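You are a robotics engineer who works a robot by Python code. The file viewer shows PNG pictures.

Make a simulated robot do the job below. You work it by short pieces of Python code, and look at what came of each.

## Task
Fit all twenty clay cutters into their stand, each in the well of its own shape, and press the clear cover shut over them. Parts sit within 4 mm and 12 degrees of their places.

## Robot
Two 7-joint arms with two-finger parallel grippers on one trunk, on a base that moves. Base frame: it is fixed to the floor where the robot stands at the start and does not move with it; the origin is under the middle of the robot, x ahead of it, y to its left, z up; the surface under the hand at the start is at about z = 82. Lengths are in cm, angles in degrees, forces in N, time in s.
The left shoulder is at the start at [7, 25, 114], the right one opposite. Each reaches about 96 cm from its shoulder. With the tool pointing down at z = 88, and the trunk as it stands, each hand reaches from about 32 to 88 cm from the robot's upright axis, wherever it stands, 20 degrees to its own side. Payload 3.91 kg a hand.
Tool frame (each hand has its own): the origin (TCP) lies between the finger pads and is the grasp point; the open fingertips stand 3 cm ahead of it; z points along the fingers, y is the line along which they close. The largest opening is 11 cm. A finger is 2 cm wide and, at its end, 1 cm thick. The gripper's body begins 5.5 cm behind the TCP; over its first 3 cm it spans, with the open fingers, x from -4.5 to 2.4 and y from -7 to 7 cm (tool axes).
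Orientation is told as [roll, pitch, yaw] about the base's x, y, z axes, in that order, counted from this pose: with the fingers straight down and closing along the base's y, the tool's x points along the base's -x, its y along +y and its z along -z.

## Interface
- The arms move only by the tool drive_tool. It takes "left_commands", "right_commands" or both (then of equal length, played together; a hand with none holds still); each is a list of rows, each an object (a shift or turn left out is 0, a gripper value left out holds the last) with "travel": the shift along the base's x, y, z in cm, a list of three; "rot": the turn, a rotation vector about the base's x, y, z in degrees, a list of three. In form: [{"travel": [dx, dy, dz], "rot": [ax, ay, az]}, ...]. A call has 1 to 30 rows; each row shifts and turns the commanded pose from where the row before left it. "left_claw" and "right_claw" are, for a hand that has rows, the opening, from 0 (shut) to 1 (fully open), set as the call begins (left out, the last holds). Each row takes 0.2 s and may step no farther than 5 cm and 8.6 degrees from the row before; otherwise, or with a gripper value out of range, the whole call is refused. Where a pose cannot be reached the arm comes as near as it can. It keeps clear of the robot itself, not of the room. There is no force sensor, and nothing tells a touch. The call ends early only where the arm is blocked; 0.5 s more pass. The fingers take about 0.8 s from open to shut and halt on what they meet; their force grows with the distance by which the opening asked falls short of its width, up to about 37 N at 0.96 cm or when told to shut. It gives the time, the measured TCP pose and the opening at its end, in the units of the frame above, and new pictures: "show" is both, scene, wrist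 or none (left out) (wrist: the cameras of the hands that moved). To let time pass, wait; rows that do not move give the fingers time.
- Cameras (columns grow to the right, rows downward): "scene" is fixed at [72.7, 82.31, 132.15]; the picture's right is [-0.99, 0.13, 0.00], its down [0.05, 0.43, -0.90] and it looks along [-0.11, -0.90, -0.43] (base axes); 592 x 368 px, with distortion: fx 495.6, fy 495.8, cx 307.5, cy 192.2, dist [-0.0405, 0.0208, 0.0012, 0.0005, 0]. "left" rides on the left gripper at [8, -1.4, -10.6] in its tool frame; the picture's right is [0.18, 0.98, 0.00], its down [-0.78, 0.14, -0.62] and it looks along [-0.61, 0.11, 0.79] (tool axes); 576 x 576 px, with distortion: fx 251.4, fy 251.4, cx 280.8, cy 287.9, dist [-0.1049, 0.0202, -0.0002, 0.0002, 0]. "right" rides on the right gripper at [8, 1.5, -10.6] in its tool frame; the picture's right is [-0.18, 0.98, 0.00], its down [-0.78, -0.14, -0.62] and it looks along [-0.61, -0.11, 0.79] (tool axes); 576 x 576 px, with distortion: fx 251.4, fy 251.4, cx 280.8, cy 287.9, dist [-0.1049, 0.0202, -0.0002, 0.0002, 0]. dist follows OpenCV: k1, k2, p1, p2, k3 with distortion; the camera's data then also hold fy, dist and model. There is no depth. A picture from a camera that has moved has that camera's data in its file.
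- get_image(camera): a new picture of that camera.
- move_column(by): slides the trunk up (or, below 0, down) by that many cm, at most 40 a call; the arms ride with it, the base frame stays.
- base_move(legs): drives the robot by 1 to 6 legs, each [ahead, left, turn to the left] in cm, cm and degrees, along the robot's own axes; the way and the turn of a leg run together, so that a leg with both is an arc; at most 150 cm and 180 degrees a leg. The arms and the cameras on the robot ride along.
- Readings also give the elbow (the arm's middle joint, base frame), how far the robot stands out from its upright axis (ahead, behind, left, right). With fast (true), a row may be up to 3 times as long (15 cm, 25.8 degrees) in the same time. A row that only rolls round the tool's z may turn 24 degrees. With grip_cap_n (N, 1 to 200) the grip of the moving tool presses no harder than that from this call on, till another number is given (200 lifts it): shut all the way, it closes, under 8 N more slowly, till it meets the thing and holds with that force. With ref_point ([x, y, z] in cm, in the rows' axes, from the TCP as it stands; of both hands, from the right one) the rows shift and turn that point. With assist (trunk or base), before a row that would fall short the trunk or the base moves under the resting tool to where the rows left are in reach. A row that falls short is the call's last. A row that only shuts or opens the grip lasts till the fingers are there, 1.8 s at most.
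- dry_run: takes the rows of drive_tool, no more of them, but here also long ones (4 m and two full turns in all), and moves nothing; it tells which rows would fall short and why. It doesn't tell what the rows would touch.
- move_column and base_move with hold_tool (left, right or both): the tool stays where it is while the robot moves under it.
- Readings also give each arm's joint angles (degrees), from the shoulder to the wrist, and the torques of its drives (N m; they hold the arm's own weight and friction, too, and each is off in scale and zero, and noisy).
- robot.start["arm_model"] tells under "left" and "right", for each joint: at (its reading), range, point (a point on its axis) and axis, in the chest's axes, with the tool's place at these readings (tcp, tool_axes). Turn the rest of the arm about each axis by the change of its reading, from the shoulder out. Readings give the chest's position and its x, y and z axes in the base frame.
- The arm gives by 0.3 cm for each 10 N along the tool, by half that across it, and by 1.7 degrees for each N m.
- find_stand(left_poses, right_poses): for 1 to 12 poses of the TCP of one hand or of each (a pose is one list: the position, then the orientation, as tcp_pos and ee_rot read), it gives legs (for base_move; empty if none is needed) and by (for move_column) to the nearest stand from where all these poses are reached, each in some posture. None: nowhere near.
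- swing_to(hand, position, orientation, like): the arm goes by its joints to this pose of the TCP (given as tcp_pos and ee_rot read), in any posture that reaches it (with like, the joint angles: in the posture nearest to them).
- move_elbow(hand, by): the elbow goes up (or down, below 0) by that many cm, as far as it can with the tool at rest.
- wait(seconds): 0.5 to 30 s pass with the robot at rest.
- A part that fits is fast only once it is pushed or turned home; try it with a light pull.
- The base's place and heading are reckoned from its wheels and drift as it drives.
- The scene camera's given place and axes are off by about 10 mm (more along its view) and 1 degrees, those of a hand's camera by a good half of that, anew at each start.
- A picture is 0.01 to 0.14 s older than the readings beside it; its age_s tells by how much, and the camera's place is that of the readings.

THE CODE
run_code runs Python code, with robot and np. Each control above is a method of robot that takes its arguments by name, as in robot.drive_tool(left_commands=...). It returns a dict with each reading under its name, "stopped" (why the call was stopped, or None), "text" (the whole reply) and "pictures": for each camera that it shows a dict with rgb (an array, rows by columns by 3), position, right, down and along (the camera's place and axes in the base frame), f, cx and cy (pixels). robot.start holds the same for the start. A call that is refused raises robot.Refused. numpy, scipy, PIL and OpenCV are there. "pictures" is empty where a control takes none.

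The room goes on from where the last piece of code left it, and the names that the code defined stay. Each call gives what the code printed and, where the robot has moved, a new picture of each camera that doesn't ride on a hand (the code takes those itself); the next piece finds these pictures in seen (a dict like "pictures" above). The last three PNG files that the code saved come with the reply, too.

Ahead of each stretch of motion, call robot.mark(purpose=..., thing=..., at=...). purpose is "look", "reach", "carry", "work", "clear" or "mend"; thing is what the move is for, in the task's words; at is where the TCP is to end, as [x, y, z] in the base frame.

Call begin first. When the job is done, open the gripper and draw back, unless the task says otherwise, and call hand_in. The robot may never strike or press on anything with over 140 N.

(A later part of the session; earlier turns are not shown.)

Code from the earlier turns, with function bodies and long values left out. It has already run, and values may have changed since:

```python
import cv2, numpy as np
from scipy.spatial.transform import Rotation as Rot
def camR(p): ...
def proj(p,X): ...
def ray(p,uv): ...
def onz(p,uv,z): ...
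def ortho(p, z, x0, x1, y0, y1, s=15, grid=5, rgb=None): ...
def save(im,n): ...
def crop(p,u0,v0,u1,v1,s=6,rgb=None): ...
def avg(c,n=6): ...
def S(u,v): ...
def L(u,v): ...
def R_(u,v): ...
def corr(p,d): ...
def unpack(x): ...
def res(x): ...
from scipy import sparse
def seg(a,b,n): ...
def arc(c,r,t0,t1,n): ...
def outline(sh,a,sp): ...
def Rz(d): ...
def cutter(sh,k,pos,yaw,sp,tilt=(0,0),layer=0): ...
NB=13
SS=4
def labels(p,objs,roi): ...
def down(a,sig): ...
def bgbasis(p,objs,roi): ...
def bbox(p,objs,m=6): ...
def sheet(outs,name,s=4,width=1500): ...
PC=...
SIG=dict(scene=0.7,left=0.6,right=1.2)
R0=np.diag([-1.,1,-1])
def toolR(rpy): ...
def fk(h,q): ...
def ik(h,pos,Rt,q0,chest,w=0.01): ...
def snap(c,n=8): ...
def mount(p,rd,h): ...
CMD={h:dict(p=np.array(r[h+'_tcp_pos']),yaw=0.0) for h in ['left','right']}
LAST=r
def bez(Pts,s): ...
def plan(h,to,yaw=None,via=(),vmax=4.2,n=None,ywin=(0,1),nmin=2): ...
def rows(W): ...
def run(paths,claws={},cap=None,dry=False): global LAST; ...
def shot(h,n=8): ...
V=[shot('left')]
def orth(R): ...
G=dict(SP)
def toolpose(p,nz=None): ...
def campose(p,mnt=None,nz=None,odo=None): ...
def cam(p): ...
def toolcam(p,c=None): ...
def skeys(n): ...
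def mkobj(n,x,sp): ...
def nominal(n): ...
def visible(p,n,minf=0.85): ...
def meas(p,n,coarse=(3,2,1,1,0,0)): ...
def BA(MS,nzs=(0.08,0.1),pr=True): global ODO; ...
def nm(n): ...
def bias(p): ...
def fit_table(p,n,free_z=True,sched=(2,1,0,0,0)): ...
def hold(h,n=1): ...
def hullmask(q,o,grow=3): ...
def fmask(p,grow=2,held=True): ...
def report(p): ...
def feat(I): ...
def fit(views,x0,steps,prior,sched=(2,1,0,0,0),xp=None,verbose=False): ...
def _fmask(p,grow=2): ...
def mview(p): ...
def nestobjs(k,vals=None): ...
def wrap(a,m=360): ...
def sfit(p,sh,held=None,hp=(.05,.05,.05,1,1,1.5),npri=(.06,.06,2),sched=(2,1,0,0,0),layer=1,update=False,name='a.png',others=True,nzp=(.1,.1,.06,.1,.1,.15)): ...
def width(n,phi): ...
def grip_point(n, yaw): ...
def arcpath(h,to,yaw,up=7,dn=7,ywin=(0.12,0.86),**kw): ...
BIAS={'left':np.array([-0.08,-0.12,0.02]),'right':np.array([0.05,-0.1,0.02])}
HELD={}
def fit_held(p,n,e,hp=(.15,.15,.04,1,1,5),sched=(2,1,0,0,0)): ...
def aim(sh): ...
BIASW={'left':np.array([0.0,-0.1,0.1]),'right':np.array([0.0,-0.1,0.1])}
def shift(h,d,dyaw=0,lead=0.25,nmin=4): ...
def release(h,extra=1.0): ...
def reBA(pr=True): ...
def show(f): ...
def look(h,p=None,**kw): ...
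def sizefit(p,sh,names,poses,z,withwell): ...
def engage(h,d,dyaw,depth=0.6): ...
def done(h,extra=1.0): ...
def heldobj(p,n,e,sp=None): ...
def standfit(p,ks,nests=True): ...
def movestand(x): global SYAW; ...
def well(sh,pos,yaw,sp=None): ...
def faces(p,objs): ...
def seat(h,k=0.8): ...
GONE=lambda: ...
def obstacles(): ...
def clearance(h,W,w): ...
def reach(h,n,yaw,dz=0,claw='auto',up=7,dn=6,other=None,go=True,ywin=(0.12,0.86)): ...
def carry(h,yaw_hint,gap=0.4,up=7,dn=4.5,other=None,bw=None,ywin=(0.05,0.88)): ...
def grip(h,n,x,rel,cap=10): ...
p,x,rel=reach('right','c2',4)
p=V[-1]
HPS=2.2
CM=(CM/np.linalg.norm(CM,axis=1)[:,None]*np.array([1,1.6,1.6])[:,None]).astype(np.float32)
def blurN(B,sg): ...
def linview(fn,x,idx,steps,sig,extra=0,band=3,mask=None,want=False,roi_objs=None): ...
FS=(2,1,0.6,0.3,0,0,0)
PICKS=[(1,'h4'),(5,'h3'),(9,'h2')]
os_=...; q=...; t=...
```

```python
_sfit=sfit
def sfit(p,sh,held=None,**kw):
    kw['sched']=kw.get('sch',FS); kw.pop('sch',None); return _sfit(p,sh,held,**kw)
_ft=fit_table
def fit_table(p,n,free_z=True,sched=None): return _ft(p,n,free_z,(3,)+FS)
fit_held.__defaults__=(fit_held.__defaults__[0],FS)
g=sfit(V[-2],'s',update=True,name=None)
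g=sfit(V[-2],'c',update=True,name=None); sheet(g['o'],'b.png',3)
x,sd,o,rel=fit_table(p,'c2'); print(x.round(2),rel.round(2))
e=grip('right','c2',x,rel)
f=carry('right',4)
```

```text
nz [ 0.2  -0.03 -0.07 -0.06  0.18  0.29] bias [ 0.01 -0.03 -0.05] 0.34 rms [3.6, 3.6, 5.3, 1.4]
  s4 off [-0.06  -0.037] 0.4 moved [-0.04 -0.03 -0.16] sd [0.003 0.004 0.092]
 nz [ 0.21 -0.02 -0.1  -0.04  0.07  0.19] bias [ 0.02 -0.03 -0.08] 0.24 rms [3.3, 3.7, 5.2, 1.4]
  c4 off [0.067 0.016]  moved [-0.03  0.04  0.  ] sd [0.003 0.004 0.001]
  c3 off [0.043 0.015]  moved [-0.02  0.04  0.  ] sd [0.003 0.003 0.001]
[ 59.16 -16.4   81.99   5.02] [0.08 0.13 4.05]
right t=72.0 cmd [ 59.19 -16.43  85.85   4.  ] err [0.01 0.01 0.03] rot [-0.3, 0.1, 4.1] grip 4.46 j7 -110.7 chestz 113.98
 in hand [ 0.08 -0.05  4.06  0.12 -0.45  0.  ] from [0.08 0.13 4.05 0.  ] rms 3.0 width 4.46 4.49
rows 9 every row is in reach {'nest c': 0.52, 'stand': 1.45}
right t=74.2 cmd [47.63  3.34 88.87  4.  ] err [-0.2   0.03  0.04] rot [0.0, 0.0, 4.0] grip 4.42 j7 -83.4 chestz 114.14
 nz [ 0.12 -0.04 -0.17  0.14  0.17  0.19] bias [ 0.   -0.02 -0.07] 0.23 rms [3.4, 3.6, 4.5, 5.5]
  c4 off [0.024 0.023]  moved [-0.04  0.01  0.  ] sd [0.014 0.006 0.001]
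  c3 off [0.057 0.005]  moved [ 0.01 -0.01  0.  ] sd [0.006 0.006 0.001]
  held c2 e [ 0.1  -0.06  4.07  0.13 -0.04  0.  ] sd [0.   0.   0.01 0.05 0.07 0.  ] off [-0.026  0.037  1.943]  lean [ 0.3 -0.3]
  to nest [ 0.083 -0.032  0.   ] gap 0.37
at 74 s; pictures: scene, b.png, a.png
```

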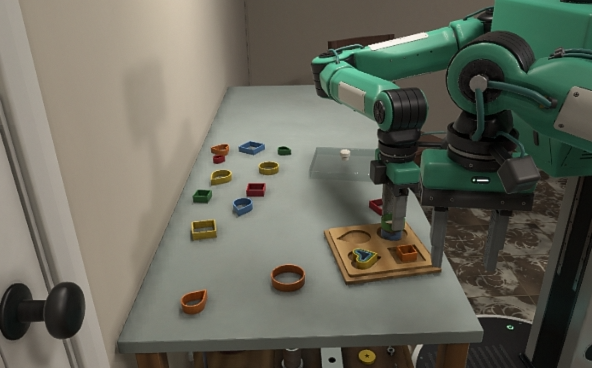

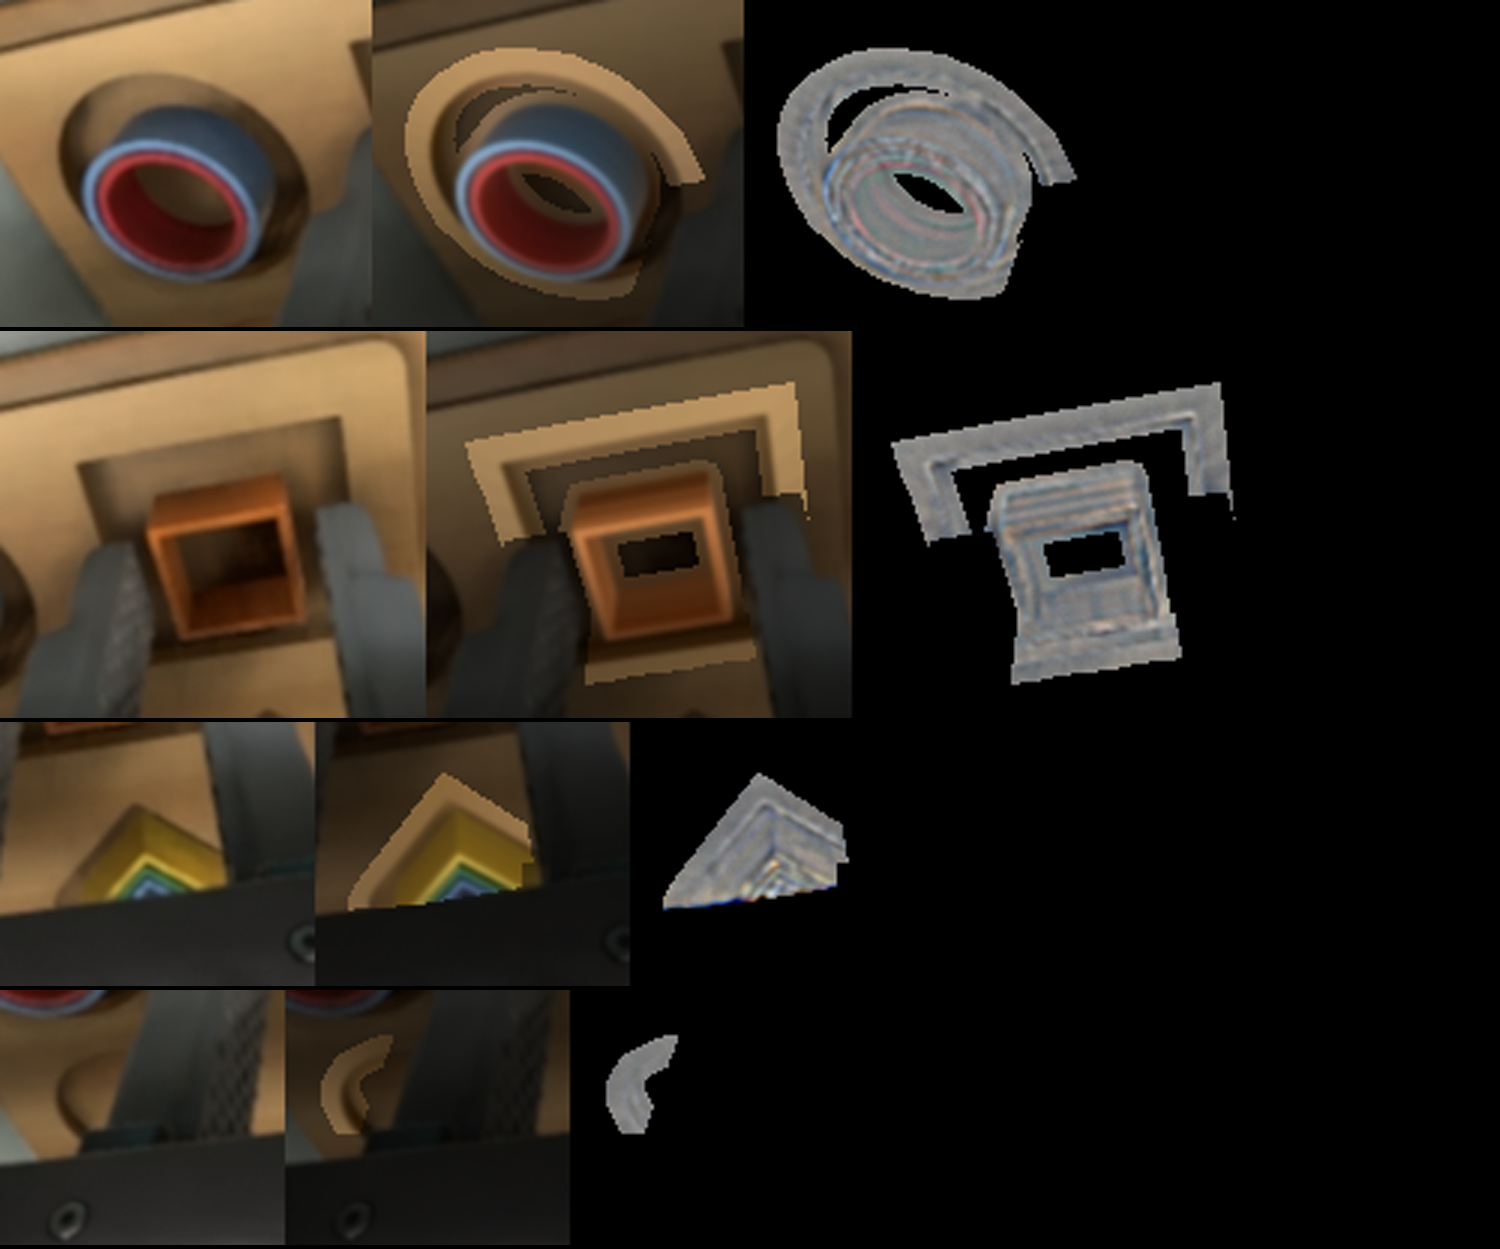

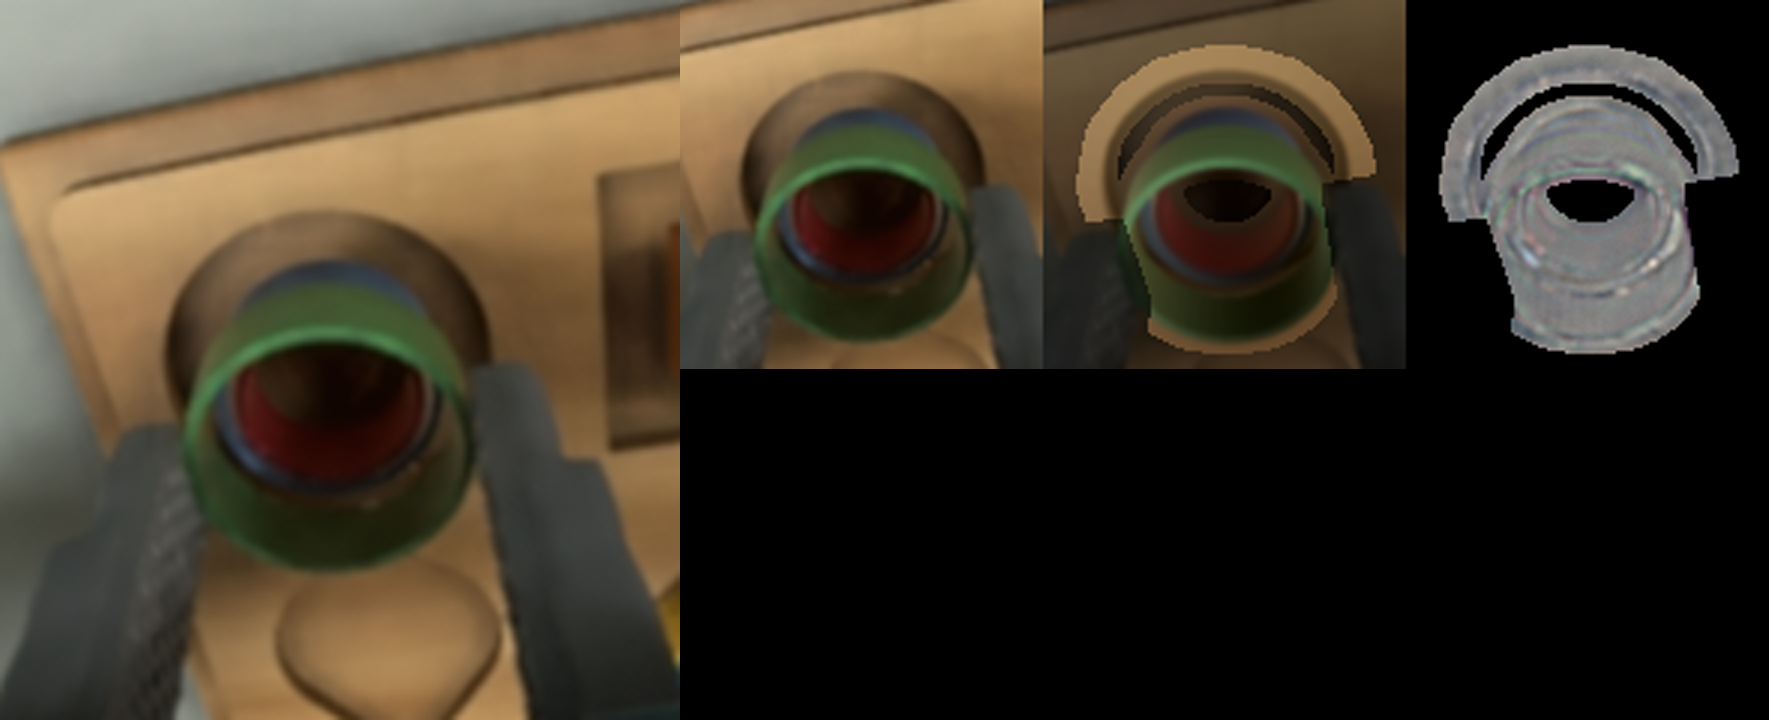

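```python
f=engage('right',[0.075,-0.03],0,depth=0.55)
```

```text
right t=75.3 cmd [47.7   3.31 87.95  4.  ] err [-0.11  0.    0.08] rot [0.1, 0.0, 4.0] grip 4.42 j7 -83.8 chestz 114.13
  torq [20.64, -0.9, 9.91, 0.99, -0.22, -0.28, -0.04]
 nz [ 0.14  0.03 -0.14  0.07  0.19  0.16] bias [ 0.07 -0.07 -0.06] 0.16 rms [3.0, 3.6, 4.4, 5.6]
  c4 off [0.031 0.028]  moved [-0.04  0.01  0.  ] sd [0.008 0.006 0.001]
  c3 off [0.053 0.01 ]  moved [ 0.01 -0.01  0.  ] sd [0.006 0.005 0.001]
  held c2 e [ 0.1  -0.07  4.11  0.05  0.22  0.  ] sd [0.01 0.   0.01 0.12 0.13 0.  ] off [ 0.124 -0.059  0.996]  lean [ 0.5 -0.1]
  to nest [-0.071  0.069  0.   ] gap -0.58
  slip [-0.01 -0.01  0.04 -0.08  0.25  0.  ]
at 75 s; pictures: scene, a.png
```

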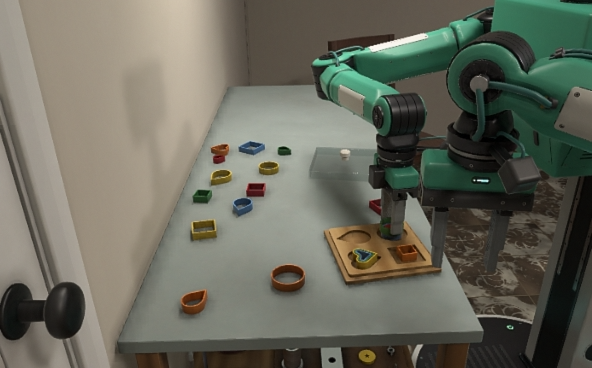

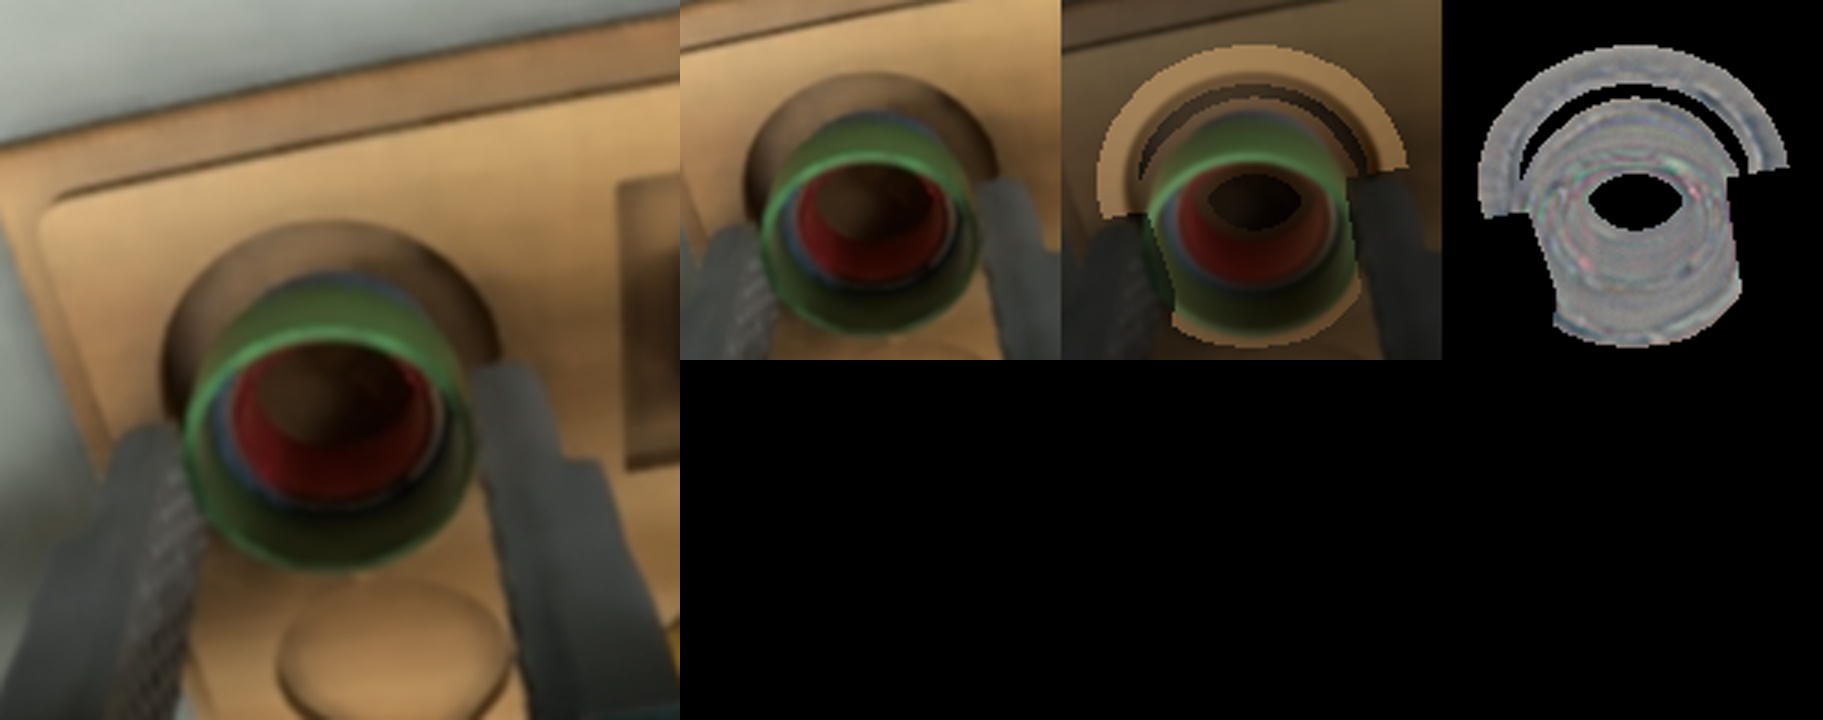

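```python
def pick(h,n,yaw,**kw):
    p,x,rel=reach(h,n,yaw,**kw); g,_=grip_point(n,CMD[h]['yaw'])
    old=PC[n]; PC[n]=[x[0],x[1],x[3]]; g,_=grip_point(n,CMD[h]['yaw']); t,R=toolpose(p); off=R.T@np.r_[g-t[:2],0]
    print(' grip point off',off[:2].round(2))
    assert abs(off[1])<0.45 and abs(off[0])<0.45 and 3.75<rel[2]<4.2 and (n[0]=='c' or abs(wrap(x[3]-old[2]))<5)
    return grip(h,n,x,rel)
seat('right',k=0.6); g=done('right')
e=pick('right','c1',0)
f=carry('right',4,bw=[0.03,-0.04,-0.06])
```

```text
right t=76.3 cmd [47.63  3.35 87.    4.  ] err [ 0.03 -0.08  0.07] rot [0.0, 0.1, 4.0] grip 4.42 j7 -84.0 chestz 114.13
  torq [21.03, -0.39, 9.93, 1.12, -0.24, -0.33, -0.07]
right t=76.9 cmd [47.63  3.35 87.    4.  ] err [ 0.1  -0.03  0.02] rot [0.0, 0.1, 4.0] grip 5.45 j7 -84.0 chestz 114.13
 nz [ 0.11  0.02 -0.3  -0.17  0.1   0.24] bias [ 0.13 -0.01 -0.02] 0.2 rms [3.4, 3.8, 4.6, 5.3]
  c4 off [0.082 0.018]  moved [0.01 0.   0.  ] sd [0.003 0.004 0.001]
  c3 off [0.067 0.005]  moved [ 0.02 -0.01  0.  ] sd [0.003 0.003 0.001]
  c2 off [ 0.093 -0.047]  moved [ 0.04 -0.02  0.  ] sd [0.003 0.004 0.001]
c1 width 5.09 rows 13 every row is in reach {'c1': 0.89, 'nest c': 1.24, 'nest s': 1.39, 'stand': 0.39}
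right t=80.1 cmd [ 69.24 -33.11  85.85   0.  ] err [ 0.04 -0.06  0.04] rot [0.1, 0.2, 0.2] grip 7.3 j7 -134.8 chestz 114.05
 fit [ 69.06 -33.07  81.78  11.78] was [ 69.27 -33.23  11.78] rel [0.19 0.11 4.08] rms 4.2
 grip point off [0.21 0.12]
right t=82.0 cmd [ 69.24 -33.11  85.85   0.  ] err [ 0.02 -0.03  0.06] rot [-0.2, 0.2, 0.2] grip 5.05 j7 -134.7 chestz 114.05
 in hand [ 0.18 -0.05  4.11  0.17 -0.49  0.  ] from [0.19 0.11 4.08 0.  ] rms 3.9 width 5.05 5.09
rows 13 every row is in reach {'nest c': 0.53, 'stand': 1.47}
right t=85.2 cmd [47.77  3.28 88.94  4.  ] err [-0.2   0.02 -0.07] rot [-0.3, 0.2, 4.0] grip 1.79 j7 -83.6 chestz 113.99
 nz [ 0.16  0.03 -0.3   0.09  0.06  0.14] bias [-0.1   0.05 -0.2 ] 0.19 rms [6.4, 3.5, 4.3]
  c4 off [0.074 0.019]  moved [-0.01  0.    0.  ] sd [0.005 0.008 0.001]
  c3 off [ 0.065 -0.006]  moved [-0.   -0.01  0.  ] sd [0.007 0.006 0.001]
  c2 off [ 0.112 -0.062]  moved [ 0.02 -0.01  0.  ] sd [0.009 0.008 0.001]
  held c1 e [ 0.21 -0.04  4.12  0.17 -0.71  0.  ] sd [0.   0.01 0.01 0.05 0.09 0.  ] off [-0.105  0.039  1.829]  lean [-0.3 -0.1]
  to nest [ 0.217 -0.101  0.   ] gap 0.25
at 86 s; pictures: scene, c.png, a.png
```

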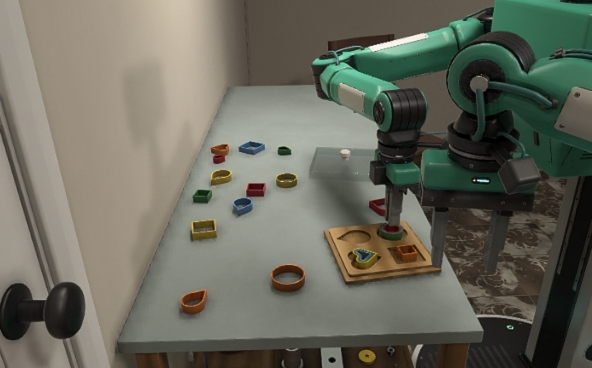

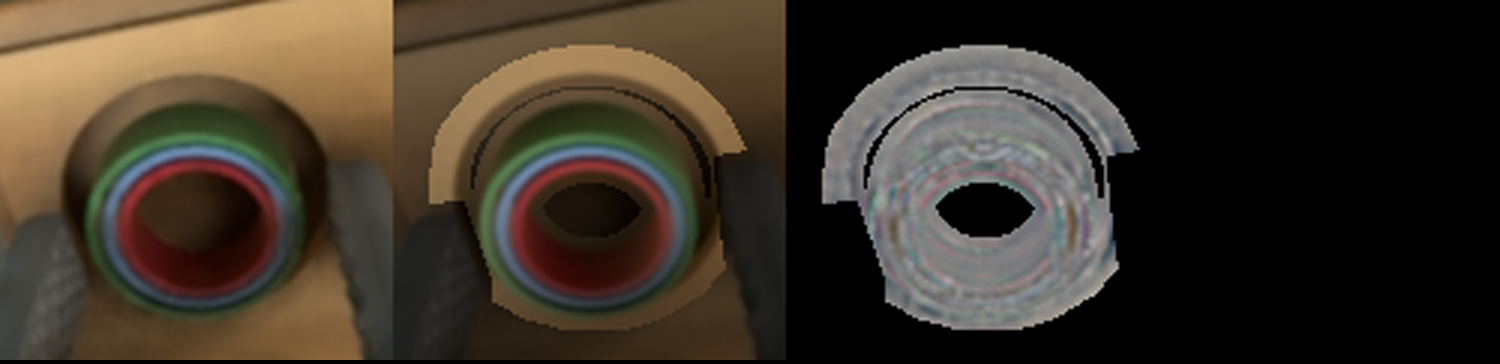

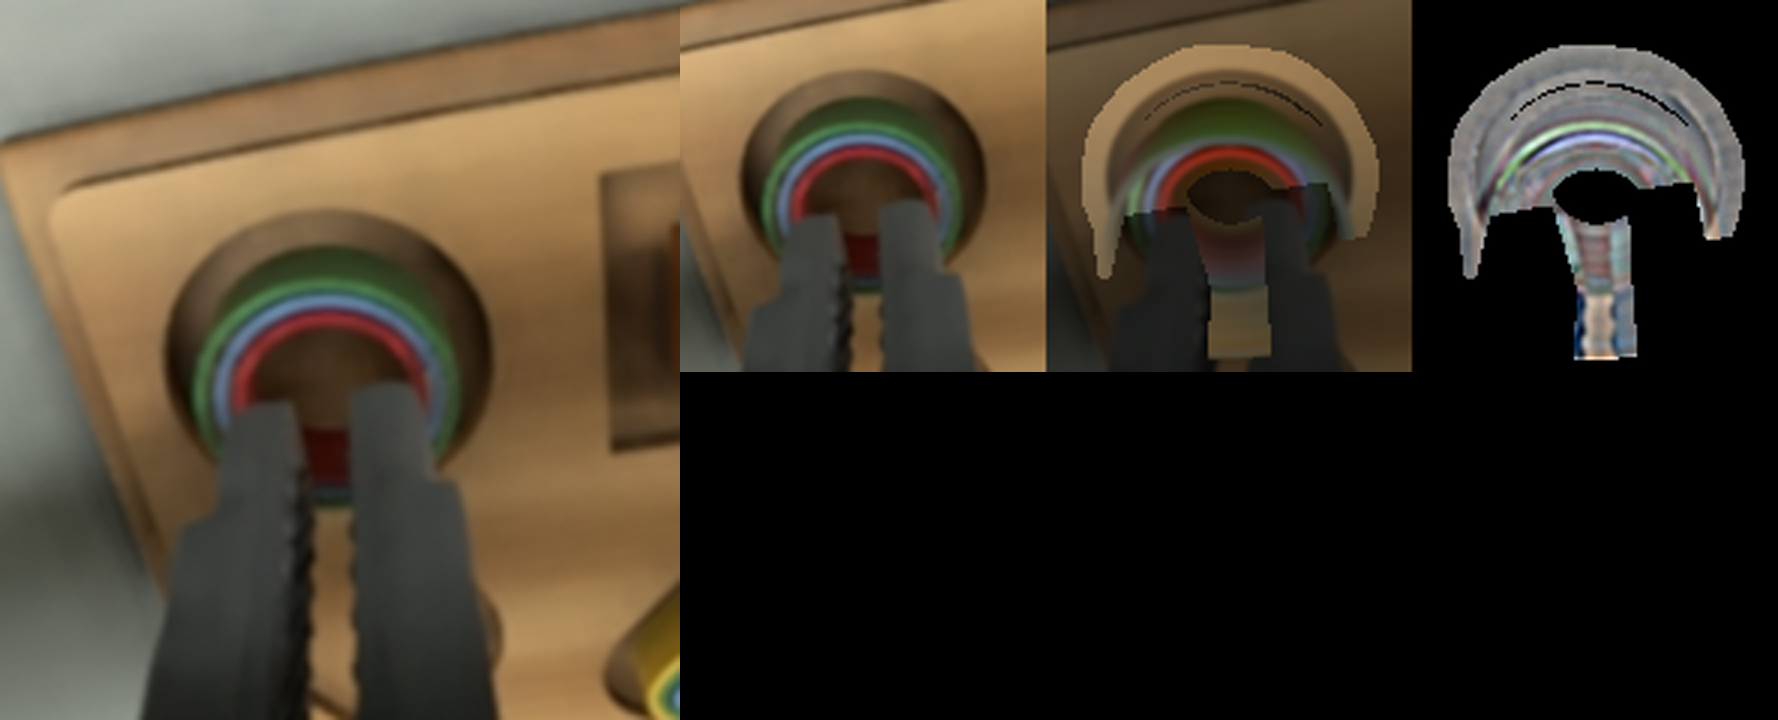

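```python
HELD.pop('right'); GZ=3.76
ps=snap('scene',4); ps['cam']='scene'; q=cam(ps)
X=onz(q,[(287,178)],G['zt']+1.6)[0]; PC['c1']=[X[0],X[1],0]
os_=[]
for n in['c1','s2','d0','d3','s0','s3','d1','h0']:
    x,sd,o,_=fit([dict(fn=lambda x:(q,[cutter(n[0],int(n[1]),(x[0],x[1],G['zt']),x[2],G)]),sig=.7)],PC[n],[.05,.1,2],[1,1,10 if n[0]!='c' else 1e-3],sched=(1,1,.5,0,0,0))
    print(n,x.round(2),np.round(PC[n],2),round(o[0]['rms'],1)); os_+=o
    if n=='c1': PC[n]=list(x)
sheet(os_,'a.png',5); r=robot.wait(seconds=0.5) if False else None
print(LAST['right_grip_width'])
```

```text
c1 [ 65.38 -25.35   0.  ] [ 65.22 -24.7    0.  ] 9.0
s2 [ 72.79 -21.21  -8.43] [ 72.83 -21.12  -9.25] 10.3
d0 [ 80.95 -30.06  51.98] [ 80.98 -29.94  51.18] 9.0
d3 [ 64.74 -44.91 144.5 ] [ 64.79 -44.89 150.16] 6.4
s0 [ 73.24 -48.61  51.54] [ 73.25 -48.6   51.  ] 7.6
s3 [ 84.94 -19.67 -13.41] [ 84.9 -19.5 -13.5] 6.5
d1 [ 75.89 -13.91  75.99] [ 75.9  -13.69  75.82] 11.1
h0 [ 45.21  -8.66 -28.12] [ 45.26  -8.54 -29.67] 11.2
1.79
at 86 s; pictures: a.png
```

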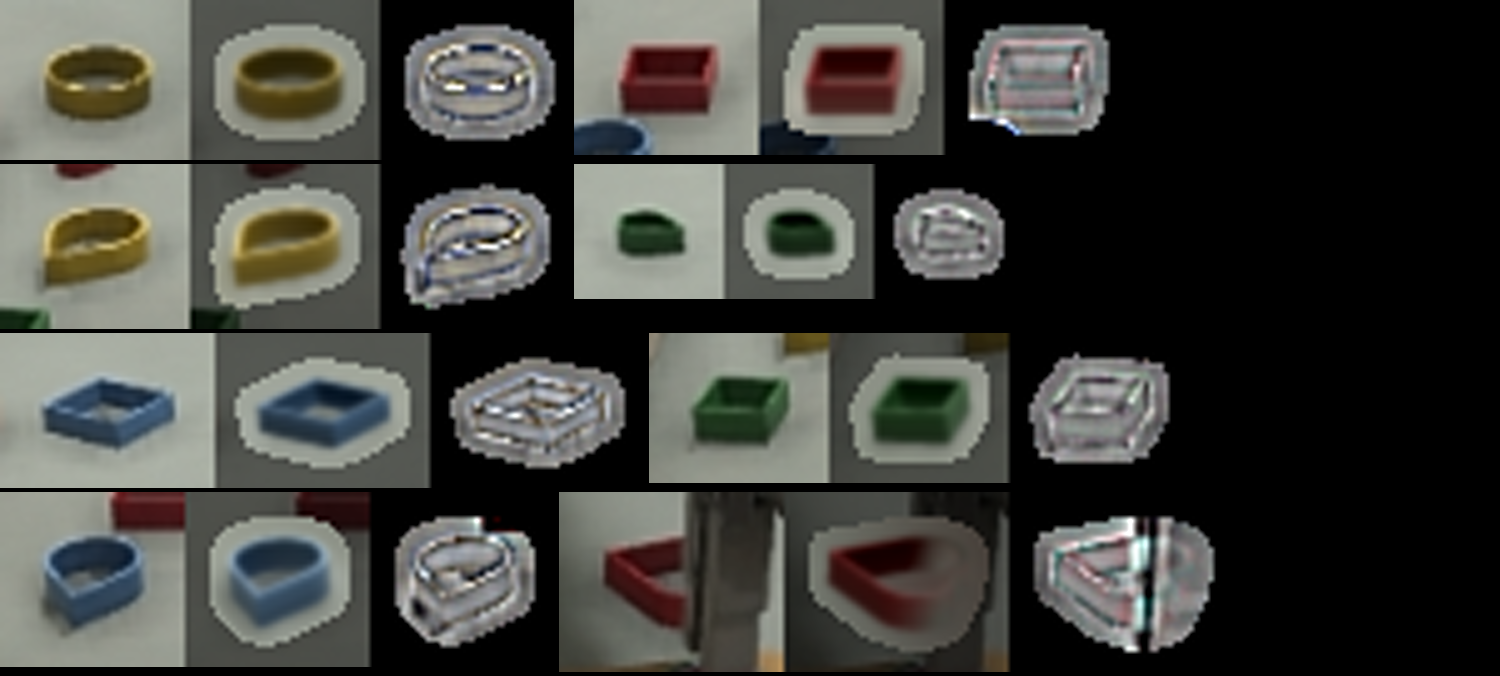

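```python
PURP=[None]
def mark(purpose,thing,at): robot.mark(purpose=PURP[0] or purpose,thing=thing,at=[round(float(v),1) for v in at])
def reach(h,n,yaw,dz=0,claw='auto',up=7,dn=6,other=None,go=True,ywin=(0.12,0.86)):
    g,w=grip_point(n,yaw); to=np.r_[g,G['zt']+GZ+dz]-BIAS[h]
    W=arcpath(h,to,yaw,up,dn,ywin=ywin); paths={h:W}; paths.update(other or {}); w0=LAST[h+'_grip_width']
    cl=w0 if claw is None else (w+2.2 if claw=='auto' else claw); C=clearance(h,W,cl)
    t=run(paths,dry=True); print(n,'width',round(w,2),'rows',len(W)-1,t,C)
    assert 'every row is in reach' in t and all(v>=0.2 for k,v in C.items() if k!='stand')
    if not go: return W
    mark('reach',nm(n),to-[0,0,dz])
    run(paths,{} if claw is None else {h:cl})
    p=shot(h); V.append(p); x,sd,o,rel=fit_table(p,n); print(' fit',x.round(2),'was',np.round(PC[n],2),'rel',rel.round(2),'rms',round(o[0]['rms'],1))
    a=crop(p,80,60,480,380,2); b=cv2.resize(o[0]['img'],None,fx=3,fy=3,interpolation=cv2.INTER_CUBIC); H=max(a.shape[0],b.shape[0])
    save(np.hstack([np.pad(i,((0,H-i.shape[0]),(0,0),(0,0))) for i in(a,b)]),'b.png')
    return p,x,rel
grip.__defaults__=(15,)
def pick(h,n,yaw,**kw):
    p,x,rel=reach(h,n,yaw,**kw); globals().update(p=p,x=x,rel=rel)
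    old=PC[n]; PC[n]=[x[0],x[1],x[3]]; g,_=grip_point(n,CMD[h]['yaw']); t,R=toolpose(p); off=R.T@np.r_[g-t[:2],0]
    print(' grip point off',off[:2].round(2))
    assert abs(off[1])<0.45 and abs(off[0])<0.45 and 3.55<rel[2]<3.92 and (n[0]=='c' or abs(wrap(x[3]-old[2]))<5)
    return grip(h,n,x,rel)
PC['c1']=[65.3,-25.25,0]; PURP[0]='mend'
e=pick('right','c1',0,up=4); PURP[0]=None
f=carry('right',4,bw=[0.0,0.0,-0.1])
```

```text
c1 width 5.09 rows 11 every row is in reach {'c1': 0.9}
right t=88.6 cmd [ 65.27 -25.13  85.61   0.  ] err [ 0.01 -0.12  0.06] rot [0.0, -0.1, 0.3] grip 7.28 j7 -122.3 chestz 113.96
 fit [ 65.29 -24.93  81.88   0.  ] was [ 65.3  -25.25   0.  ] rel [0.12 0.29 3.85] rms 4.0
 grip point off [0.12 0.29]
right t=90.3 cmd [ 65.27 -25.13  85.61   0.  ] err [ 0.   -0.15  0.06] rot [-0.4, 0.1, 0.3] grip 5.03 j7 -122.4 chestz 113.95
 in hand [ 0.07 -0.05  3.82  0.18 -0.47  0.  ] from [0.12 0.29 3.85 0.  ] rms 4.0 width 5.03 5.09
rows 11 every row is in reach {'nest c': 0.59}
right t=93.0 cmd [47.7   3.24 88.69  4.  ] err [-0.04 -0.25  0.07] rot [-0.2, 0.0, 3.9] grip 5.03 j7 -83.7 chestz 114.17
 nz [ 0.1  -0.08 -0.12  0.17  0.17  0.17] bias [ 0.09 -0.32 -0.05] 0.31 rms [4.0, 3.5, 4.6, 5.6]
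  c4 off [0.047 0.018]  moved [-0.03  0.    0.  ] sd [0.013 0.009 0.001]
  c3 off [0.052 0.019]  moved [-0.01  0.01  0.  ] sd [0.015 0.01  0.001]
  c2 off [ 0.112 -0.019]  moved [0.02 0.03 0.  ] sd [0.007 0.007 0.001]
  held c1 e [ 0.07 -0.06  3.82  0.17 -0.32  0.  ] sd [0.   0.   0.   0.04 0.06 0.  ] off [ 0.179 -0.372  2.021]  lean [-0.2 -0.1]
  to nest [-0.067  0.353  0.   ] gap 0.45
at 93 s; pictures: scene, b.png, a.png
```

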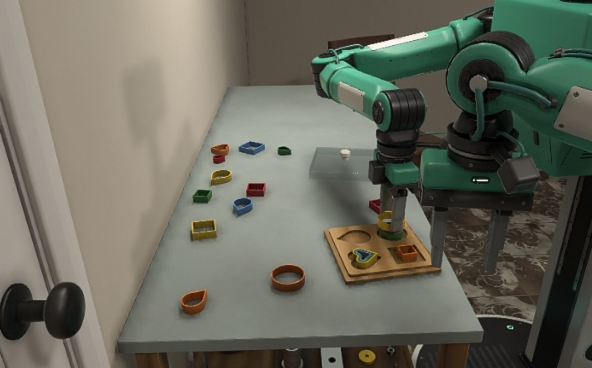

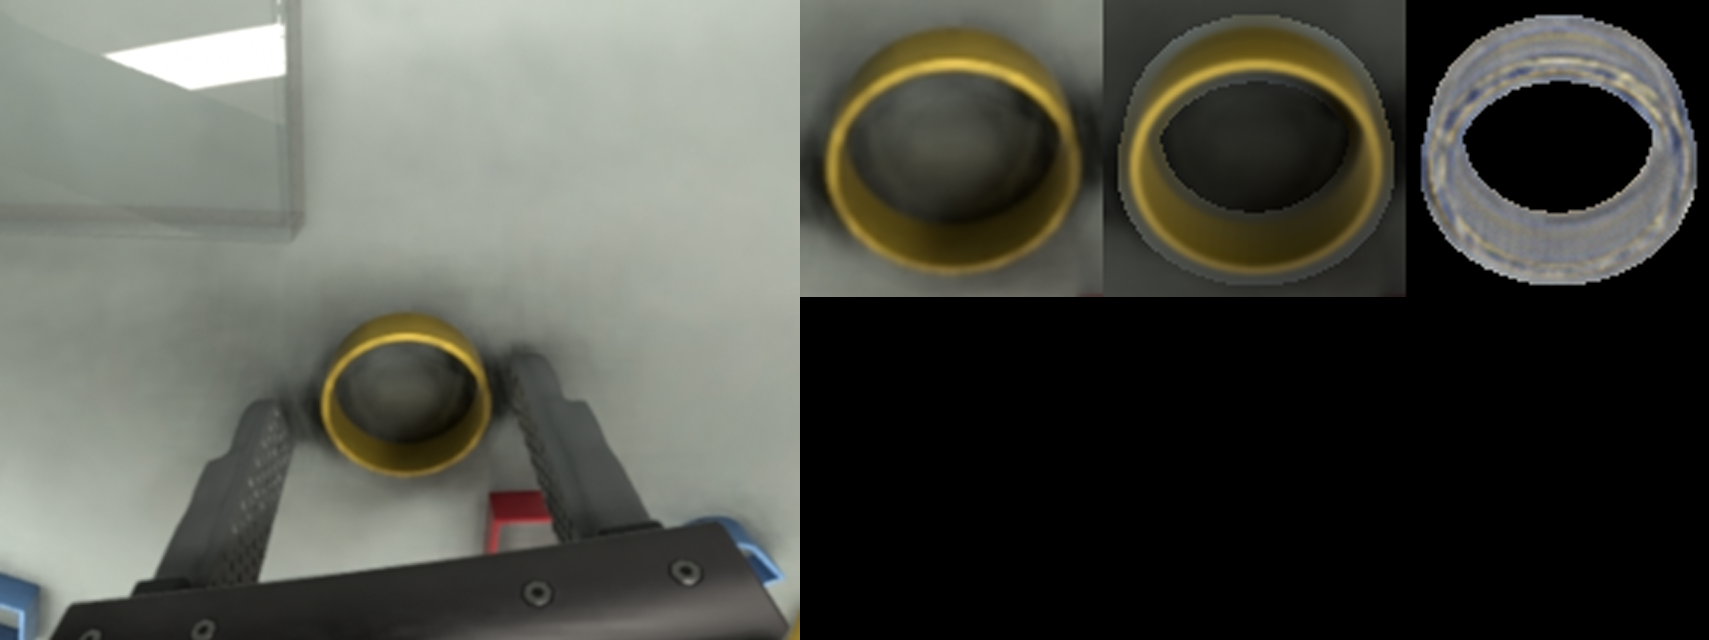

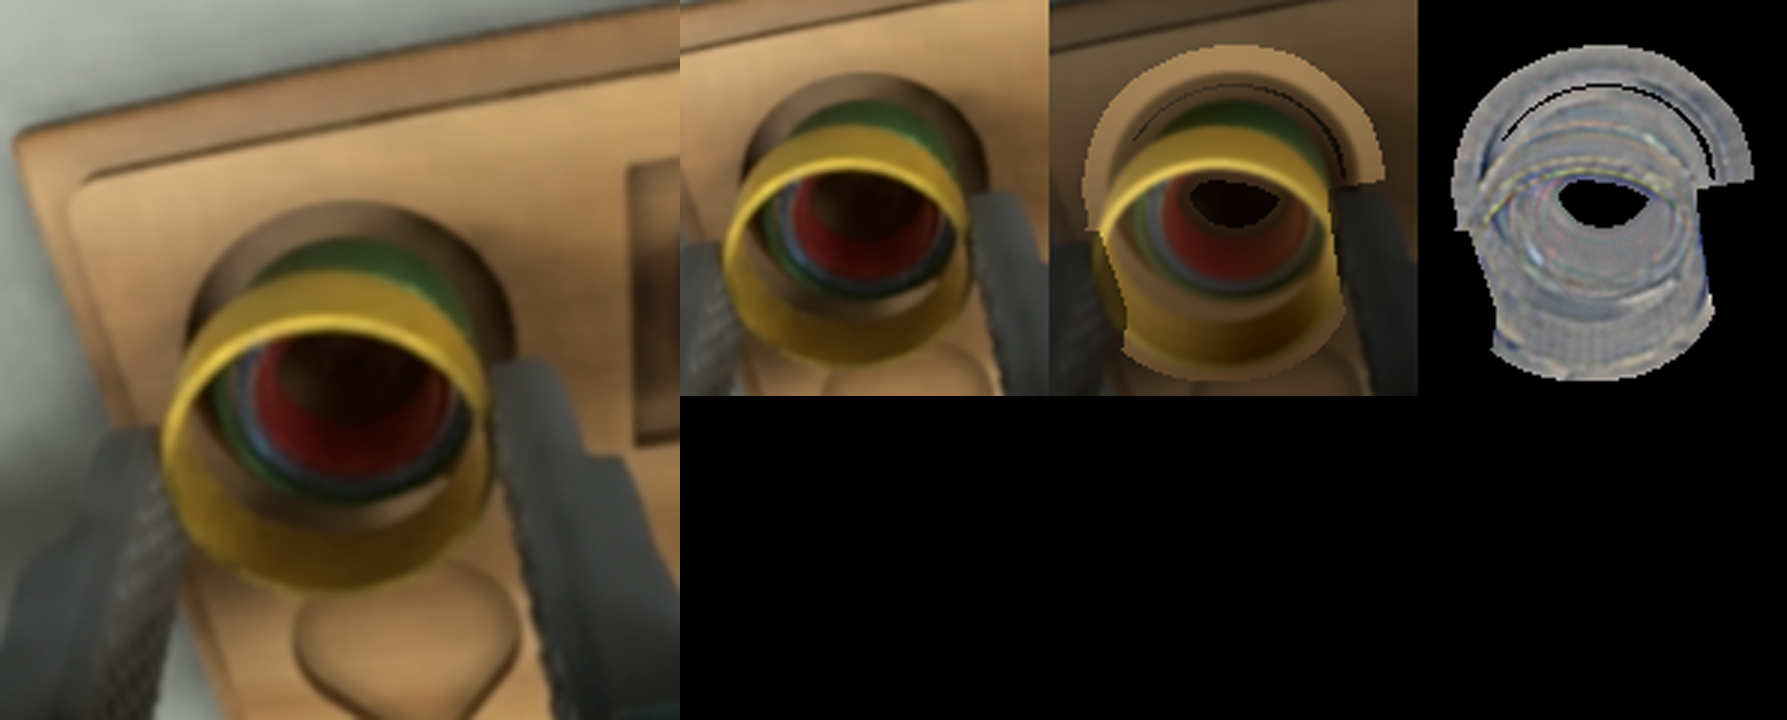

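```python
HELD['right']['e']=f['e']
shift('right',[-0.06,0.2,-0.22],nmin=3); f=look('right')
```

```text
right t=93.8 cmd [47.64  3.44 88.47  4.  ] err [-0.15 -0.15  0.01] rot [-0.2, 0.0, 4.0] grip 5.03 j7 -83.6 chestz 114.17
  torq [20.45, -0.08, 9.87, 1.08, -0.27, -0.24, -0.01]
 nz [ 0.18 -0.09 -0.1   0.14  0.11  0.1 ] bias [ 0.08 -0.22 -0.08] 0.31 rms [3.9, 3.5, 4.6, 5.8]
  c4 off [0.074 0.018]  moved [-0.01  0.    0.  ] sd [0.009 0.007 0.001]
  c3 off [0.055 0.005]  moved [-0.01 -0.    0.  ] sd [0.012 0.007 0.001]
  c2 off [ 0.119 -0.032]  moved [0.03 0.02 0.  ] sd [0.006 0.008 0.001]
  held c1 e [ 0.07 -0.05  3.82  0.22 -0.26  0.  ] sd [0.   0.   0.   0.04 0.06 0.  ] off [ 0.107 -0.075  1.776]  lean [-0.2 -0.1]
  to nest [0.012 0.043 0.   ] gap 0.2
at 94 s; pictures: scene, a.png
```

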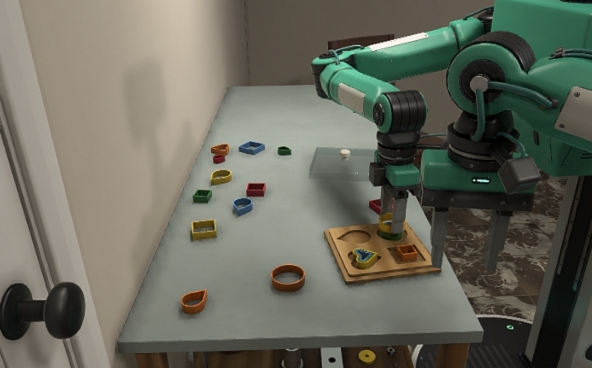

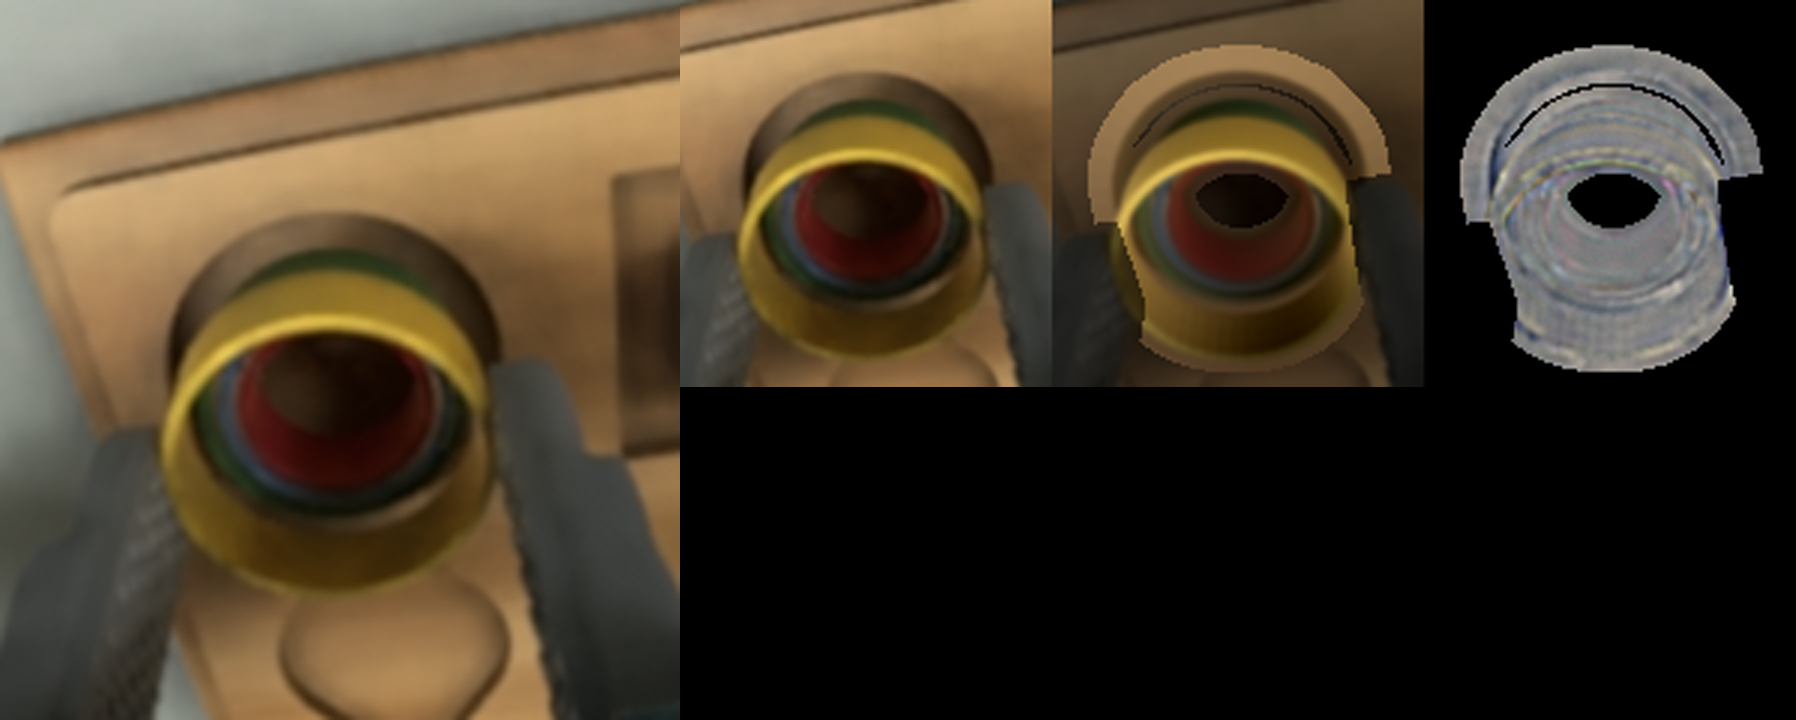

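```python
f=engage('right',[0,0],0,depth=0.55)
```

```text
right t=94.9 cmd [47.64  3.44 87.71  4.  ] err [-0.06 -0.04 -0.11] rot [-0.2, 0.1, 4.0] grip 5.03 j7 -83.8 chestz 114.17
  torq [20.9, -0.29, 9.69, 1.4, -0.27, -0.24, 0.0]
 nz [ 0.1  -0.09 -0.16  0.12  0.17  0.1 ] bias [ 0.09 -0.14 -0.14] 0.26 rms [3.7, 3.7, 4.6, 6.1]
  c4 off [0.08  0.017]  moved [-0. -0.  0.] sd [0.004 0.005 0.001]
  c3 off [ 0.079 -0.001]  moved [ 0.01 -0.01  0.  ] sd [0.005 0.005 0.001]
  c2 off [ 0.105 -0.022]  moved [0.01 0.03 0.  ] sd [0.007 0.006 0.001]
  held c1 e [ 0.01 -0.06  3.77 -0.17 -5.33  0.  ] sd [0.01 0.   0.01 0.09 0.11 0.  ] off [ 0.177 -0.004  1.012]  lean [-5.2 -0.1]
  to nest [-0.072 -0.018  0.   ] gap -0.56
  slip [-0.06 -0.01 -0.05 -0.39 -5.06  0.  ]
at 95 s; pictures: scene, a.png
```

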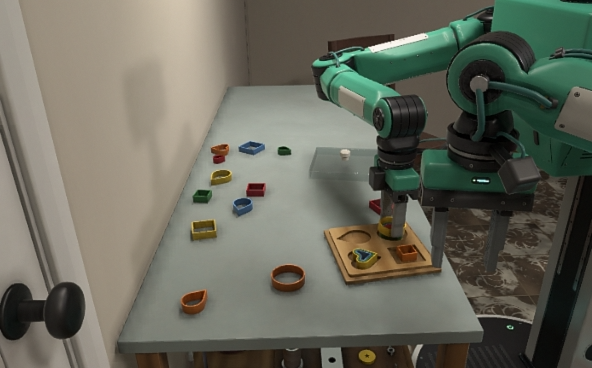

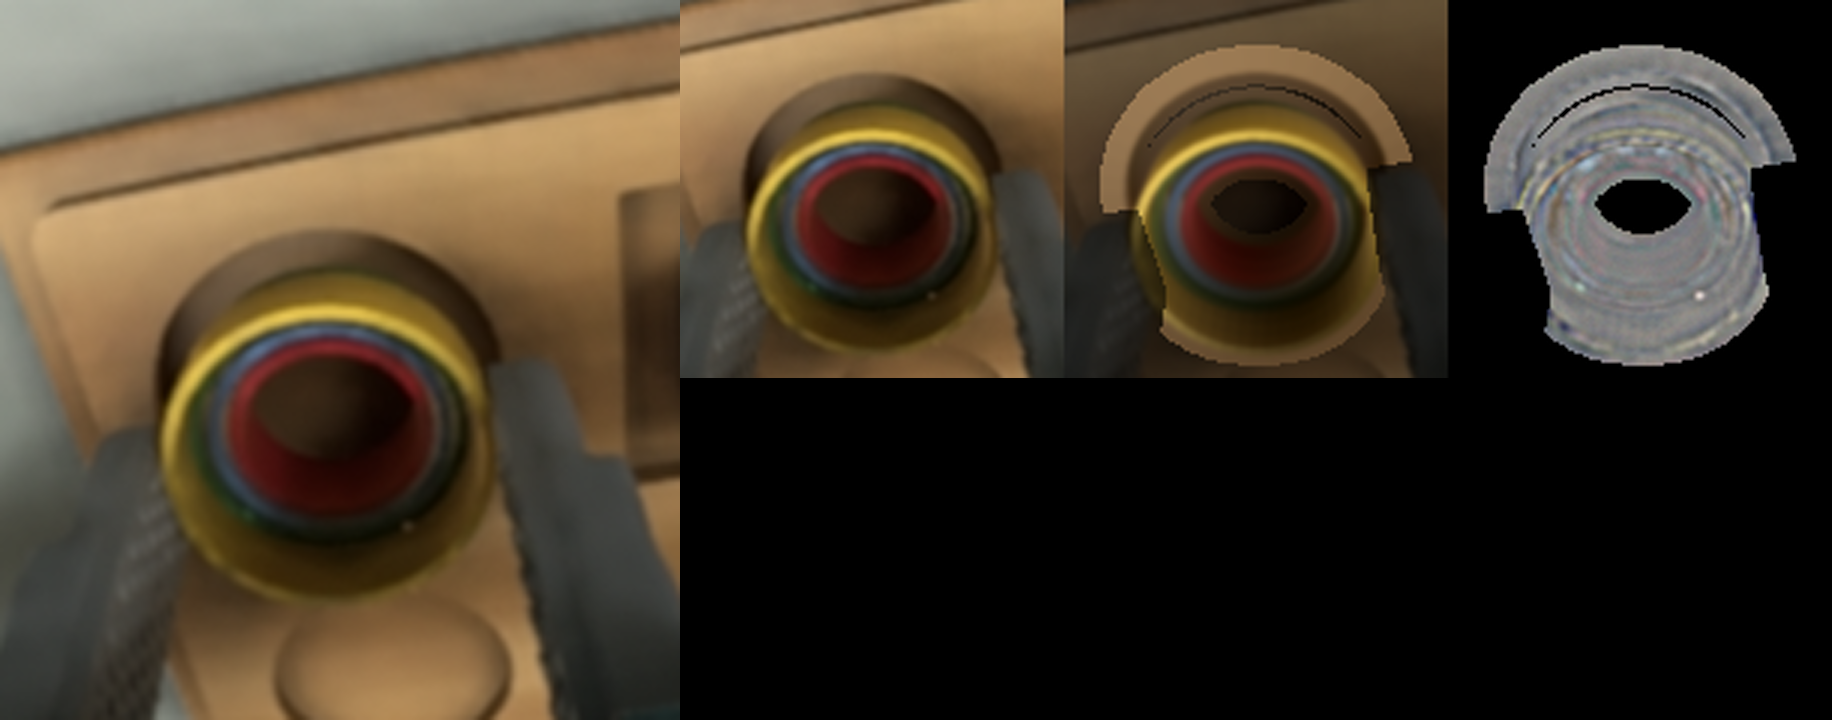

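```python
shift('right',[-0.06,-0.02,G['zw']+4.07-toolpose(f['p'])[0][2]]); HELD['right']['f']['pos'][0]-=0.07
g=done('right')
```

```text
right t=95.9 cmd [47.58  3.42 87.    4.  ] err [-0.1  -0.12  0.17] rot [-0.2, 0.1, 4.0] grip 5.03 j7 -83.8 chestz 114.17
  torq [20.02, -1.37, 9.7, 1.14, -0.27, -0.31, 0.0]
right t=96.6 cmd [47.58  3.42 87.    4.  ] err [-0.09 -0.12  0.12] rot [-0.3, 0.1, 4.0] grip 6.03 j7 -83.8 chestz 114.17
 nz [ 0.22 -0.06 -0.17 -0.11 -0.11  0.07] bias [ 0.07 -0.16 -0.1 ] 0.19 rms [3.7, 3.7, 5.0]
  c4 off [0.073 0.019]  moved [-0.01  0.    0.  ] sd [0.003 0.004 0.001]
  c3 off [0.064 0.004]  moved [-0. -0.  0.] sd [0.003 0.004 0.001]
  c2 off [ 0.064 -0.03 ]  moved [-0.03  0.02  0.  ] sd [0.004 0.005 0.001]
  c1 off [ 0.098 -0.041]  moved [ 0.05 -0.02  0.  ] sd [0.003 0.003 0.001]
at 97 s; pictures: scene, a.png, c.png
```

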